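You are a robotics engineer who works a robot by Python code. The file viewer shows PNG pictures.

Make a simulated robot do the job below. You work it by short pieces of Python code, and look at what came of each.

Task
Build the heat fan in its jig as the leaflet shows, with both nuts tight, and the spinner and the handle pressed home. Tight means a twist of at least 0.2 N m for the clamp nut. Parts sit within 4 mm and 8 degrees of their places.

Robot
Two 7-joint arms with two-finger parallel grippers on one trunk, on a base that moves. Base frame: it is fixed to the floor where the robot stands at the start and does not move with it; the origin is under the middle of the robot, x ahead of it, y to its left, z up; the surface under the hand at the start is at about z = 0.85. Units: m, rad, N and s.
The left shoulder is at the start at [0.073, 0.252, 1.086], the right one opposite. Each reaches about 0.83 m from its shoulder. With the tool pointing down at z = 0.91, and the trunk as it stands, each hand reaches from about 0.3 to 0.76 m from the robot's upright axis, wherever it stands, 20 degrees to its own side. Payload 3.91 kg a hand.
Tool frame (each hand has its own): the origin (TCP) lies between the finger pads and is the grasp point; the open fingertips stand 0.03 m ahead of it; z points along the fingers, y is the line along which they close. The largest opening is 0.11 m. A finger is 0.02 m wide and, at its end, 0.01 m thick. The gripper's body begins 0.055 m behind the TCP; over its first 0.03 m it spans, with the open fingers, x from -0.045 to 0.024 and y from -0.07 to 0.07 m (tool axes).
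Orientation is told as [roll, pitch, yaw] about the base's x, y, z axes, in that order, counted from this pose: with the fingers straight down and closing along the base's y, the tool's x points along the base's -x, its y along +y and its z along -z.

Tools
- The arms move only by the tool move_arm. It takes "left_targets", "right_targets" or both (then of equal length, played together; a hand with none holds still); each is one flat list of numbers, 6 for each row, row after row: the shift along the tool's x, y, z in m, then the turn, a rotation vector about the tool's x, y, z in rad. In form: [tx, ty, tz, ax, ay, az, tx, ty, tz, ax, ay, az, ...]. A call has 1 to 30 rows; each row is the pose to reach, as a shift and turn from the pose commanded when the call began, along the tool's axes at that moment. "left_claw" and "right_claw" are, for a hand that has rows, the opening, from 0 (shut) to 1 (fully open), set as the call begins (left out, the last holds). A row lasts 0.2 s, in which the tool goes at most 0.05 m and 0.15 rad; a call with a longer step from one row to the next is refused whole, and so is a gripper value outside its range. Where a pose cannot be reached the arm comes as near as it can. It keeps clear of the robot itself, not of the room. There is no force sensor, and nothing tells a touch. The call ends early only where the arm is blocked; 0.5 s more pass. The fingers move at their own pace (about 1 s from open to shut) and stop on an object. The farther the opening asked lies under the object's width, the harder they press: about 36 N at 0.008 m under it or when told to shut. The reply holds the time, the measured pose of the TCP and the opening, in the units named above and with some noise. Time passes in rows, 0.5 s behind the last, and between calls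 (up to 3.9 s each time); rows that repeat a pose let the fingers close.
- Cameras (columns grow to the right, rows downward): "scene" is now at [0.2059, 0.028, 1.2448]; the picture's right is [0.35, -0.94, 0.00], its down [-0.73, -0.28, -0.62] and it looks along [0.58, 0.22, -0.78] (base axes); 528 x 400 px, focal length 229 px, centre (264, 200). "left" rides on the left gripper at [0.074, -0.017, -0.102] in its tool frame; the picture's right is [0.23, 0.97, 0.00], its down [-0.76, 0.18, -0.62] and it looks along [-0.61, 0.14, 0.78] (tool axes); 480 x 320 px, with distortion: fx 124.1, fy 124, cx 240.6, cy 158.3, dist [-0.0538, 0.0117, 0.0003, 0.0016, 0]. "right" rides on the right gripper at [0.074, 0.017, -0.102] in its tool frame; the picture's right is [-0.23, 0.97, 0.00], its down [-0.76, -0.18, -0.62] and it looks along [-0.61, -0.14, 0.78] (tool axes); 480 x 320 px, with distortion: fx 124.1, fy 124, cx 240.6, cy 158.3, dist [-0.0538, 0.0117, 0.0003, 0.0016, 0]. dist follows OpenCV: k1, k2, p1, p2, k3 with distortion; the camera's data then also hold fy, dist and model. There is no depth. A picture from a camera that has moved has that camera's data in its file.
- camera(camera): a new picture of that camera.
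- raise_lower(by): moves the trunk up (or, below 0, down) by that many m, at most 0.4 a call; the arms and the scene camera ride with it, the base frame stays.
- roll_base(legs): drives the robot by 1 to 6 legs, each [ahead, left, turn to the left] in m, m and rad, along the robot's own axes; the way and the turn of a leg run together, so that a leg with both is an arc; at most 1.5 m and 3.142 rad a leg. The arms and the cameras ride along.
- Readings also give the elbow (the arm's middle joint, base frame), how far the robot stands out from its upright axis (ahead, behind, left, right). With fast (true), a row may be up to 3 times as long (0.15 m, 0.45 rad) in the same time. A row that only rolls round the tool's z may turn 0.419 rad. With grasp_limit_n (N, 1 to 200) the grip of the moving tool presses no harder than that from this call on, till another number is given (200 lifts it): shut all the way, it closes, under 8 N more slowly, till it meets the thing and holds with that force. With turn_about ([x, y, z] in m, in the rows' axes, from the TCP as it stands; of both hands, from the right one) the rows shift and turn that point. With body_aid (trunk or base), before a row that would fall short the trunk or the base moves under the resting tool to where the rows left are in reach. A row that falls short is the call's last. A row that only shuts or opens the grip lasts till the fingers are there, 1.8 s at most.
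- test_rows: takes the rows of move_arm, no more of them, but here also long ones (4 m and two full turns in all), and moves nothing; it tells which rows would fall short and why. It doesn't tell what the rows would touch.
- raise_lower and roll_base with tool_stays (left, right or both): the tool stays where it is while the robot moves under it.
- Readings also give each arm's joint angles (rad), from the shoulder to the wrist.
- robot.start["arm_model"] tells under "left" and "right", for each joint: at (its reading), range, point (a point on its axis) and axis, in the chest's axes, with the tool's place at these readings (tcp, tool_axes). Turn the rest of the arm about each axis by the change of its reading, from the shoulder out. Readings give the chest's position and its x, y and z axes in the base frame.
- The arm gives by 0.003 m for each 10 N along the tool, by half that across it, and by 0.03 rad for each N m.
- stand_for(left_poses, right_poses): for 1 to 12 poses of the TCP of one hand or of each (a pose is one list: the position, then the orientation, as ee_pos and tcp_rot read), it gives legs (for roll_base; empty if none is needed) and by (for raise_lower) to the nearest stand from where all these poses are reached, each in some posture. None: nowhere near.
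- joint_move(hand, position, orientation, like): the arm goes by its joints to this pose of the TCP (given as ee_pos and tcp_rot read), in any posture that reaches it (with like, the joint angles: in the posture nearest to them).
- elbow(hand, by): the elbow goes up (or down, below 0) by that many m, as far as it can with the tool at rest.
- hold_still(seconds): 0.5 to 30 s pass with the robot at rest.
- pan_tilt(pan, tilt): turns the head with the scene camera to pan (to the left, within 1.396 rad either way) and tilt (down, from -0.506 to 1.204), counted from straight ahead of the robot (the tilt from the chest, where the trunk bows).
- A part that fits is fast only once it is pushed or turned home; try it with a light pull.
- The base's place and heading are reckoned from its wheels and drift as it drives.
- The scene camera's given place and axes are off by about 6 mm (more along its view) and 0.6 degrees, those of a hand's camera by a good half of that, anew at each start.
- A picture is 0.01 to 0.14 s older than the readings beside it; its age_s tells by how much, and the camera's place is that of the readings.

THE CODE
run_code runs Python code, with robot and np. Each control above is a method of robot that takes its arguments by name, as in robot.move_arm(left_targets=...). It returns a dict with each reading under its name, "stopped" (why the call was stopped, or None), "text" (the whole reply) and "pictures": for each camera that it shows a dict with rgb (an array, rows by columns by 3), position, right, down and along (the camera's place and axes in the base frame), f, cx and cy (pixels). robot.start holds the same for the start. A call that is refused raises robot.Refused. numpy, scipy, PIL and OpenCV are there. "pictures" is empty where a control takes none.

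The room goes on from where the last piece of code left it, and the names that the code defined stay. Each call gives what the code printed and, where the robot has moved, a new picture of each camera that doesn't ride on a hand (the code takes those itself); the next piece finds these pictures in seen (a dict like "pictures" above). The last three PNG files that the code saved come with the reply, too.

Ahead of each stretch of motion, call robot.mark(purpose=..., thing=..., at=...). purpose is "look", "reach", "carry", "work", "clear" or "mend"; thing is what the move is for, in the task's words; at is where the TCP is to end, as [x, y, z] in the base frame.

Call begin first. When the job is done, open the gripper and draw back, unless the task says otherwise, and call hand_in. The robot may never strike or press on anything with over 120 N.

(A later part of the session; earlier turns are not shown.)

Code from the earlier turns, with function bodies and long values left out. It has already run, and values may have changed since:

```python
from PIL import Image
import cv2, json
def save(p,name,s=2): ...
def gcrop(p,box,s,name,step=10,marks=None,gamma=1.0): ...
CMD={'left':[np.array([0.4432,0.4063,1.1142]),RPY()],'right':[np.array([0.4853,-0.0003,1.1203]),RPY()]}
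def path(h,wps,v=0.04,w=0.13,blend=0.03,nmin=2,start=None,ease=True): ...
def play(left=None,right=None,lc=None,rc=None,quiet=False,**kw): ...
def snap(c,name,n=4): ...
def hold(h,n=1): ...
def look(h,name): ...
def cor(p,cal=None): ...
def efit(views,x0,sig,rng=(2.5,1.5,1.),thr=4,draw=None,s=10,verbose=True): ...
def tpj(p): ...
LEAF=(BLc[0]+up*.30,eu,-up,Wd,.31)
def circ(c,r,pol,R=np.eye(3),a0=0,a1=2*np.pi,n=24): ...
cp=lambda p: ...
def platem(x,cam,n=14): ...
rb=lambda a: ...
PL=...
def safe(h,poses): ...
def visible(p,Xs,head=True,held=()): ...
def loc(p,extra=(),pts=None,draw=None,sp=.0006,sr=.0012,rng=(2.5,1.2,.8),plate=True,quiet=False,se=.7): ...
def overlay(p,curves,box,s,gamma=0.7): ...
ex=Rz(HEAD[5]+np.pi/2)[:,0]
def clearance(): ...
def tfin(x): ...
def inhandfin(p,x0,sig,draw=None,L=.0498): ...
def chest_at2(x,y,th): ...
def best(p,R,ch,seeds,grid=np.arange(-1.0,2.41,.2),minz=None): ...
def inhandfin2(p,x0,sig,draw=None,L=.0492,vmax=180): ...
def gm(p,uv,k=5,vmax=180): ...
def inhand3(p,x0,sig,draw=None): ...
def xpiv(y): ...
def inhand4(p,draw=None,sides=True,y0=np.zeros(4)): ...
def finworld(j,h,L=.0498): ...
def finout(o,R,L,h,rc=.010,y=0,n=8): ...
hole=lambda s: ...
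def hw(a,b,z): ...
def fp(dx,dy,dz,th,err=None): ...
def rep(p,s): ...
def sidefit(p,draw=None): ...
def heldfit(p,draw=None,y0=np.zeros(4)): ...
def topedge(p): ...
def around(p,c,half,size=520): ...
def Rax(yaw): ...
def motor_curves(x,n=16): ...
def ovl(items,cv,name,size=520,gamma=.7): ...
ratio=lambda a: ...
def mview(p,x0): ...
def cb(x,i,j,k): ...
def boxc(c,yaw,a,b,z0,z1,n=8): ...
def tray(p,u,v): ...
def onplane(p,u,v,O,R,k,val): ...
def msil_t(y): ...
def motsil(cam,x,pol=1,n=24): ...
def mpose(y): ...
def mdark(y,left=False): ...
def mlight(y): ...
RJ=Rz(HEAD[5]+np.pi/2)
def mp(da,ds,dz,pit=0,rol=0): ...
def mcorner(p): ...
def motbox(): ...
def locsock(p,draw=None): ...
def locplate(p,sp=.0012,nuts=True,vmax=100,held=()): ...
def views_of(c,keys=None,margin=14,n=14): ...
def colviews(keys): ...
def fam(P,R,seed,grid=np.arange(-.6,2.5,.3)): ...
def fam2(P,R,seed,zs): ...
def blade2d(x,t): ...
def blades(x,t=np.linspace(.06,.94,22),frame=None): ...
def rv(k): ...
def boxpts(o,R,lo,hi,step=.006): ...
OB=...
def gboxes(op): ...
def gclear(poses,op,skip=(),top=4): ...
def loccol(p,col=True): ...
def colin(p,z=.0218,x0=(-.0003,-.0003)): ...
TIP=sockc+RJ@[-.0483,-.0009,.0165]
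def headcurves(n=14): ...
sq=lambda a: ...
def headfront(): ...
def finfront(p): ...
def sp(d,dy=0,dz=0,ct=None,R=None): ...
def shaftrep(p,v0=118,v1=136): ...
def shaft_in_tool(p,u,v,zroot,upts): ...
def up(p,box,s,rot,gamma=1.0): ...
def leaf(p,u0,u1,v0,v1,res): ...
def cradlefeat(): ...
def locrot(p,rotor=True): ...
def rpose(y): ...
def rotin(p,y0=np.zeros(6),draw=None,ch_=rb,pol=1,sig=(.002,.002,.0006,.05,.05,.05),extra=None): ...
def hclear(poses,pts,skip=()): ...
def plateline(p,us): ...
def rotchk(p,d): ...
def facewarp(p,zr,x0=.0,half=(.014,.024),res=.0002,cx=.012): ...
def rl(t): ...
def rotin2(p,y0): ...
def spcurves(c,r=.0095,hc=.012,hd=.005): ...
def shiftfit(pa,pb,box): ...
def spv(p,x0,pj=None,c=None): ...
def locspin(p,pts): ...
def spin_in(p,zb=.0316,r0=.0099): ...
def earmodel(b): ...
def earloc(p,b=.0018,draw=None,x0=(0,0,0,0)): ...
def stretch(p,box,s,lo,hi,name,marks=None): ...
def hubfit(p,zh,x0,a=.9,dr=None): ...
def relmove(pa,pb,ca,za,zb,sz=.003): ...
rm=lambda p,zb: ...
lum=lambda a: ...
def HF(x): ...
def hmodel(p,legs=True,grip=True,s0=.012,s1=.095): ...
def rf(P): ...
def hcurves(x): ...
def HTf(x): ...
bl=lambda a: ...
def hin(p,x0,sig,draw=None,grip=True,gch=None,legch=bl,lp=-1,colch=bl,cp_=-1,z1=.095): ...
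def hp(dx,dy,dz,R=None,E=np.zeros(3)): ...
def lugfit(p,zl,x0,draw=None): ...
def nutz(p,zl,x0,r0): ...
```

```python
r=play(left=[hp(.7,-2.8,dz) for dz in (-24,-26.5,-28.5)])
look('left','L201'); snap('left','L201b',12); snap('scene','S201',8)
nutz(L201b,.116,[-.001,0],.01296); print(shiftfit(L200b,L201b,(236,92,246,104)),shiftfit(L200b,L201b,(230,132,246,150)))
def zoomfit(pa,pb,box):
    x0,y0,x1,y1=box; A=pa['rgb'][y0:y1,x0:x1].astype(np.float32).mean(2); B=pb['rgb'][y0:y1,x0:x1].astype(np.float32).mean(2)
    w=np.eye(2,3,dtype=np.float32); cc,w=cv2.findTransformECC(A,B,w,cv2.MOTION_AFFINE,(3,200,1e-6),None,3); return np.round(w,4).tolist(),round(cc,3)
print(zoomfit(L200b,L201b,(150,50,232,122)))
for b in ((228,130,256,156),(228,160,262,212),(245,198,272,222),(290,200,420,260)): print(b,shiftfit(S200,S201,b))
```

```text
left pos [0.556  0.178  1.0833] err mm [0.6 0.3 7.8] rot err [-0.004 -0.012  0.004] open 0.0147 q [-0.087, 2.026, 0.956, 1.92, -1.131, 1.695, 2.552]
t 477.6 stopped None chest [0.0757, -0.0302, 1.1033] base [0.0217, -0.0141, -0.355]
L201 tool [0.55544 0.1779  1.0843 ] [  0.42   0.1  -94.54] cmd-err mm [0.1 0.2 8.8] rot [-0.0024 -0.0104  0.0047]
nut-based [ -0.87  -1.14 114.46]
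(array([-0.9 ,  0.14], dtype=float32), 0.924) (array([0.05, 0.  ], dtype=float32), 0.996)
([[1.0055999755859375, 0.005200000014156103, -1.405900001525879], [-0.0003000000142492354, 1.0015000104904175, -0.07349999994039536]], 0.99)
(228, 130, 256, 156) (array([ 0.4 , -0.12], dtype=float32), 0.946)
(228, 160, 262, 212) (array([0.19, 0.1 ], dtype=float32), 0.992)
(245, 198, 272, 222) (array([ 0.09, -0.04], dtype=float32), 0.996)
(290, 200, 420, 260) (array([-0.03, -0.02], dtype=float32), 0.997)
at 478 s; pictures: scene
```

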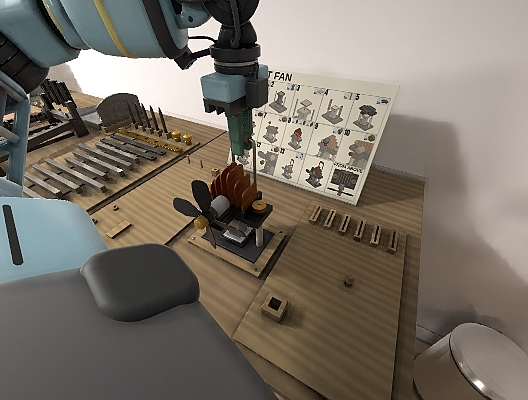

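```python
r=play(left=[hp(.7,-2.8,dz) for dz in (-26,-23,-20,-17.5,-16.8)])
look('left','L202'); snap('left','L202b',12); snap('scene','S202',8)
nutz(L202b,.116,[-.001,0],.01296); print(shiftfit(L200b,L202b,(236,92,246,104)),shiftfit(L200b,L202b,(230,132,246,150)))
print(zoomfit(L200b,L202b,(150,50,232,122)))
for b in ((228,130,256,156),(228,160,262,212),(245,198,272,222),(290,200,420,260)): print(b,shiftfit(S200,S202,b))
```

```text
left pos [0.556  0.1779 1.0833] err mm [ 0.6  0.2 -3.9] rot err [-0.003 -0.006  0.004] open 0.0147 q [-0.084, 2.032, 0.951, 1.918, -1.122, 1.696, 2.552]
t 478.8 stopped None chest [0.0771, -0.0301, 1.1033] base [0.0217, -0.0141, -0.355]
L202 tool [0.55669 0.17797 1.08491] [  0.19   0.12 -94.51] cmd-err mm [ 1.3  0.3 -2.3] rot [-0.0018 -0.0065  0.0052]
nut-based [ -0.92  -0.89 115.03]
(array([-0.51,  0.11], dtype=float32), 0.939) (array([0.03, 0.05], dtype=float32), 0.999)
([[1.0033999681472778, 0.0034000000450760126, -0.9757999777793884], [-0.00139999995008111, 1.0013999938964844, -0.07069999724626541]], 0.996)
(228, 130, 256, 156) (array([ 0.44, -0.32], dtype=float32), 0.934)
(228, 160, 262, 212) (array([0.22, 0.  ], dtype=float32), 0.993)
(245, 198, 272, 222) (array([0.11, 0.01], dtype=float32), 0.995)
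(290, 200, 420, 260) (array([0.2 , 0.03], dtype=float32), 0.987)
at 479 s; pictures: scene
```

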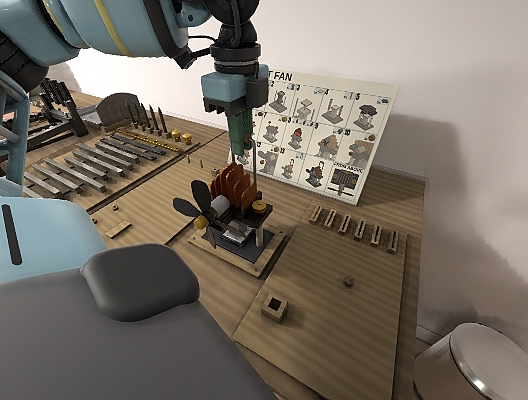

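```python
pe=np.array([.44,.29,1.17])
PA=path('left',[(CMD['left'][0]+[0,0,.06],None),(pe,None)],v=.035,blend=.025)
OB['handle']=np.vstack([np.array([hole(s)+[0,0,z] for z in np.linspace(0,.116,20)]) for s in (-1,1)]+[np.linspace(hole(-1),hole(1),10)+[0,0,.124]])
gclear(PA[:4],.05); gclear(PA[3:],.11); safe('left',PA)
robot.mark(purpose='clear',thing='handle',at=[float(v) for v in pe])
r=play(left=hold('left'),lc=.04,quiet=True); print(r['left_opening']); assert r['left_opening']>.036
r=play(left=PA,lc=.11)
look('left','L203'); snap('left','L203b',12); snap('scene','S203',12); save(L203b,'a.png',3); gcrop(S203,(175,125,295,285),8,'b.png',gamma=.65)
```

```text
[(('handle', 'f-'), np.float64(23.7), 0), (('handle', 'f+'), np.float64(26.2), 0), (('fins', 'f-'), np.float64(30.7), 0), (('fins', 'f+'), np.float64(49.8), 0)]
[(('handle', 'f+'), np.float64(34.2), 0), (('rotor', 'f-'), np.float64(60.2), 0), (('fins', 'f+'), np.float64(86.3), 0), (('fins', 'f-'), np.float64(90.2), 0)]
0.0398
left pos [0.4376 0.29   1.1662] err mm [-2.4  0.  -3.8] rot err [-0.005 -0.006  0.004] open 0.11 q [0.972, 1.899, 0.264, 2.059, -0.909, 2.009, 2.456]
t 481.7 stopped None chest [0.0771, -0.0306, 1.1029] base [0.0217, -0.0142, -0.355]
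L203 tool [0.44044 0.28993 1.16798] [  0.13   0.04 -94.61] cmd-err mm [ 0.4 -0.1 -2. ] rot [-0.0029 -0.0054  0.0035]
at 482 s; pictures: scene, a.png, b.png
```

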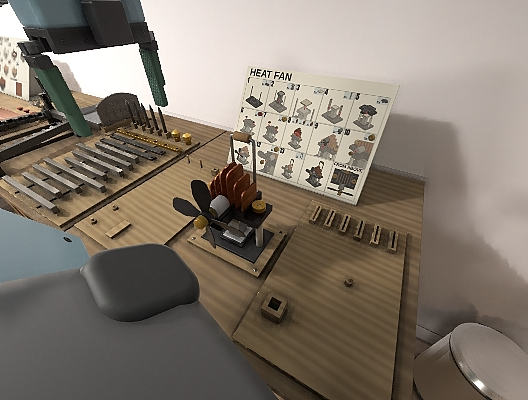

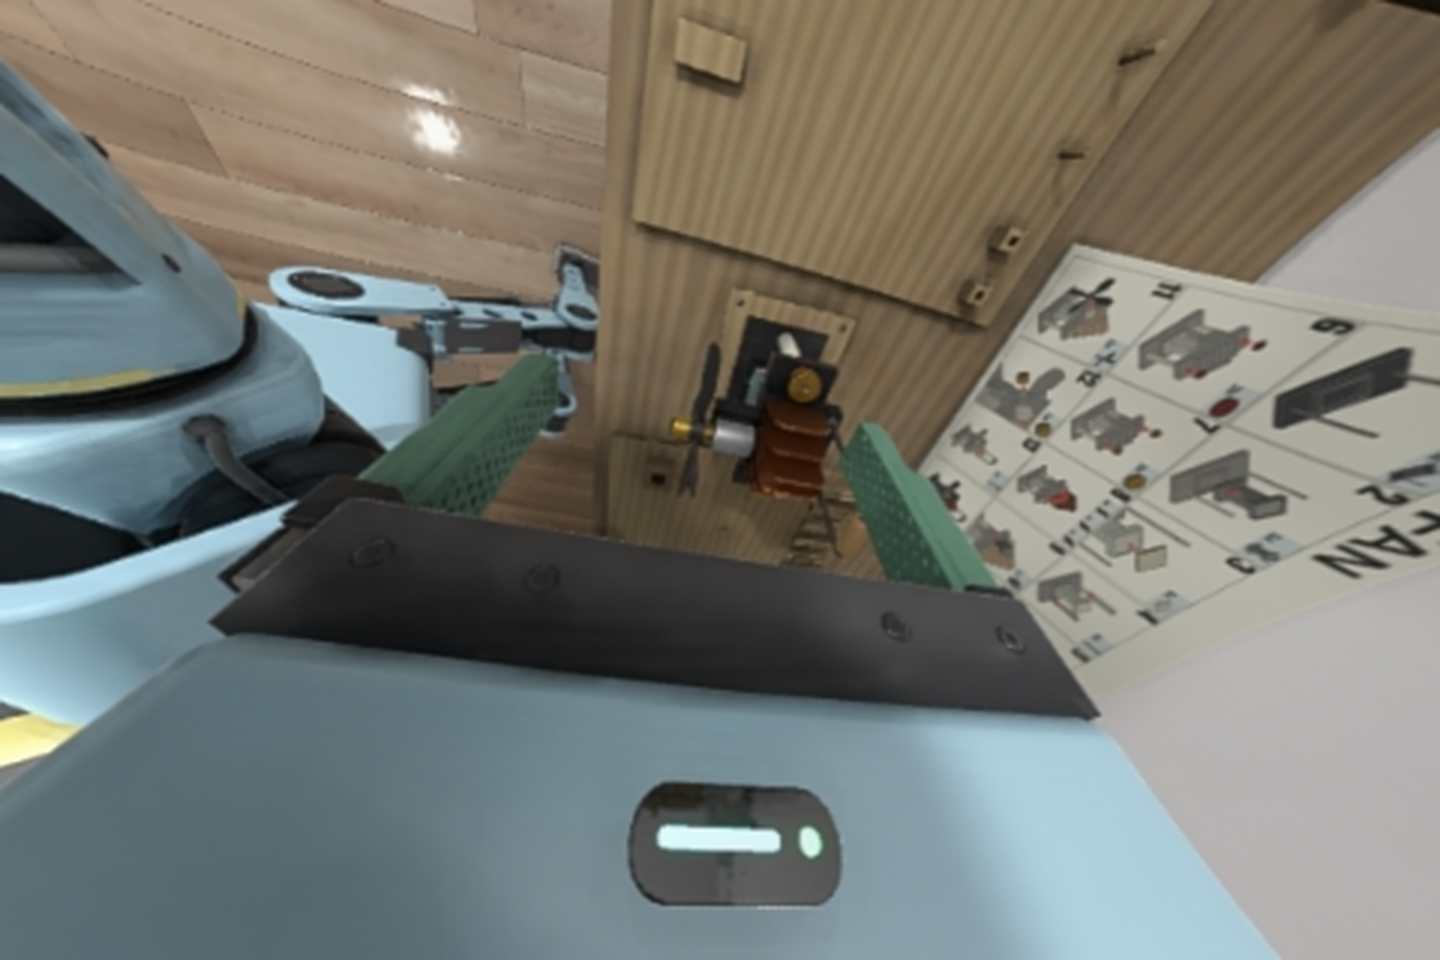

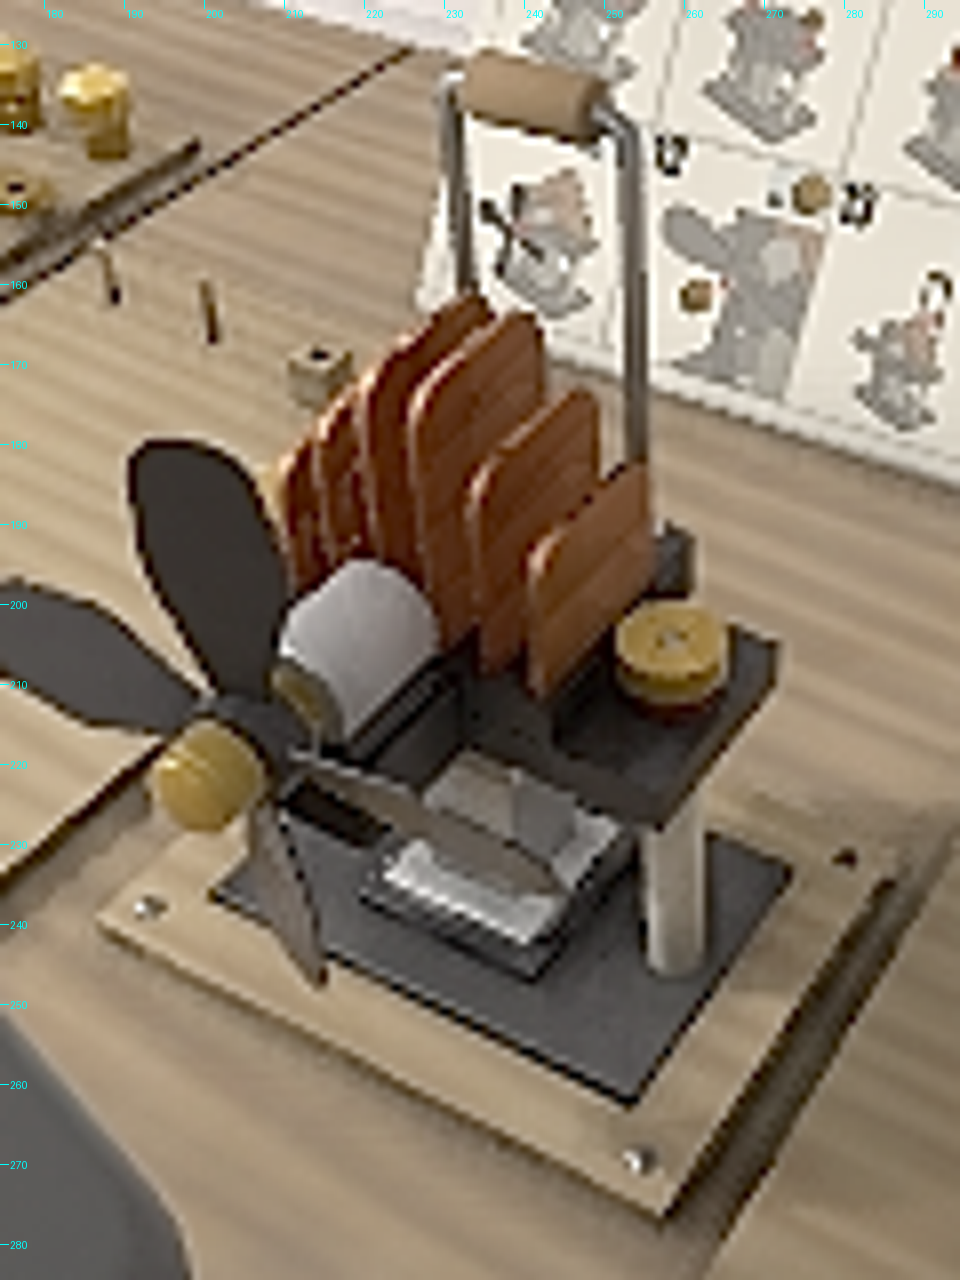

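```python
for p in (L203b,S203):
    M=platem(PL,cp(p),24); M=M[visible(p,M[:,:3])]; loc(p,[(rb,M)],plate=False,sp=.002,sr=.002,rng=(2,1.2,1))
def cylc(a,b,r):
    return np.vstack([circ([0,0,0],r,0,n=16)[:,:3][:,[2,0,1]]@RJ.T+TIP+ex*d for d in (a,b)])
cv=[cylc(.0137-.0126,.0137,.01),np.vstack([np.array([hole(s)+ex*.0007+[0,0,z] for z in np.linspace(0,.108,14)]) for s in (-1,1)]+[np.linspace(hole(-1),hole(1),9)+ex*.0007+[0,0,.116]])]
A=Image.new('RGB',(1600,1300)); A.paste(overlay(L203b,cv,(212,105,297,195),9,.6),(0,0)); gcrop(L203b,(215,125,260,160),17,'t.jpg',gamma=.55); A.paste(Image.open('t.jpg'),(800,0))
A.paste(overlay(S203,cv,(185,125,275,240),6,.6),(850,600)); A.save('a.png')
o,eu,ev,LW,LH=LEAF
B=Image.new('RGB',(1600,1000))
B.paste(leaf(cor(S203),.15,LW,.2,LH,.0002).resize((1340,550)),(0,0)); B.paste(leaf(cor(L14),0,.34,.2,LH,.00025),(0,555)); B.save('b.png')
```

```text
L203b shift [-0.3 -0.2 -0.3] [-0.0002 -0.0005  0.0001] n [44] med px 0.10 
  true tool [0.44017 0.28975 1.16766] [  0.16   0.04 -94.61] minus cmd [ 0.2 -0.2 -2.3]
S203 shift [0.4 1.5 0.6] [ 0.0009 -0.0002 -0.    ] n [56] med px 0.06
at 482 s; pictures: a.png, b.png
```

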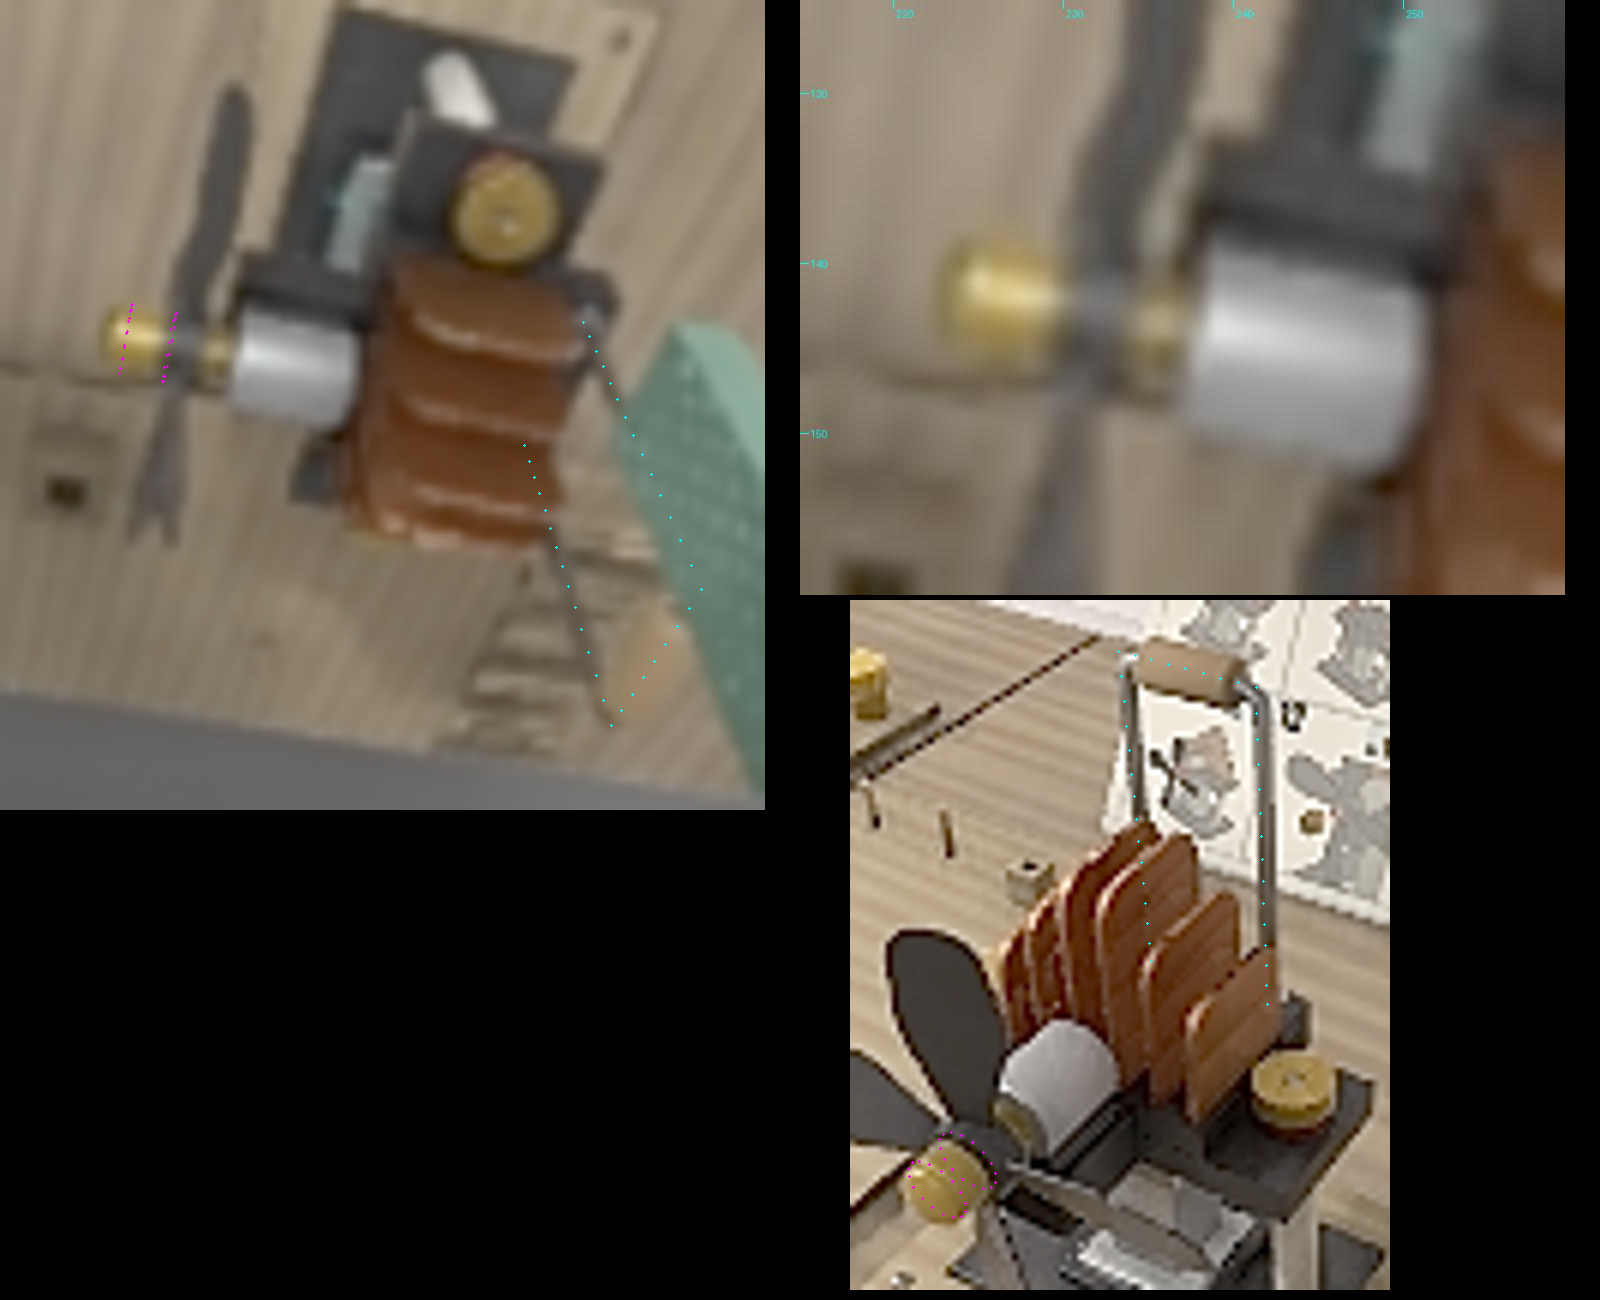

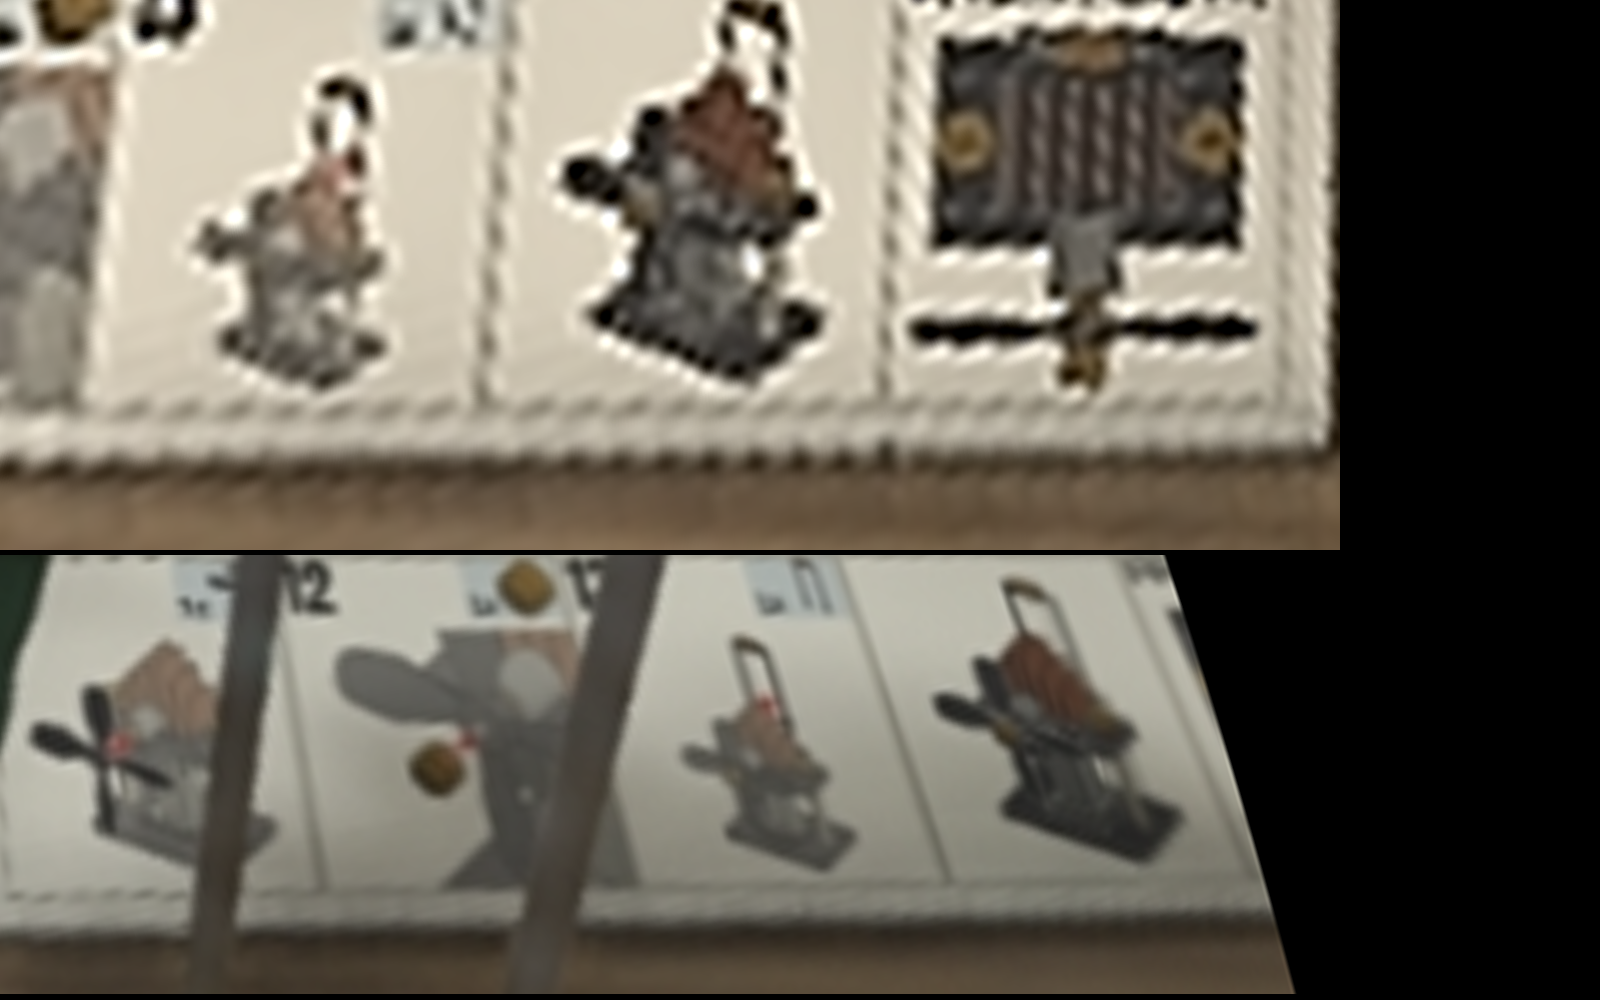

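Request:
hand_in()

```text
Handed in.
```

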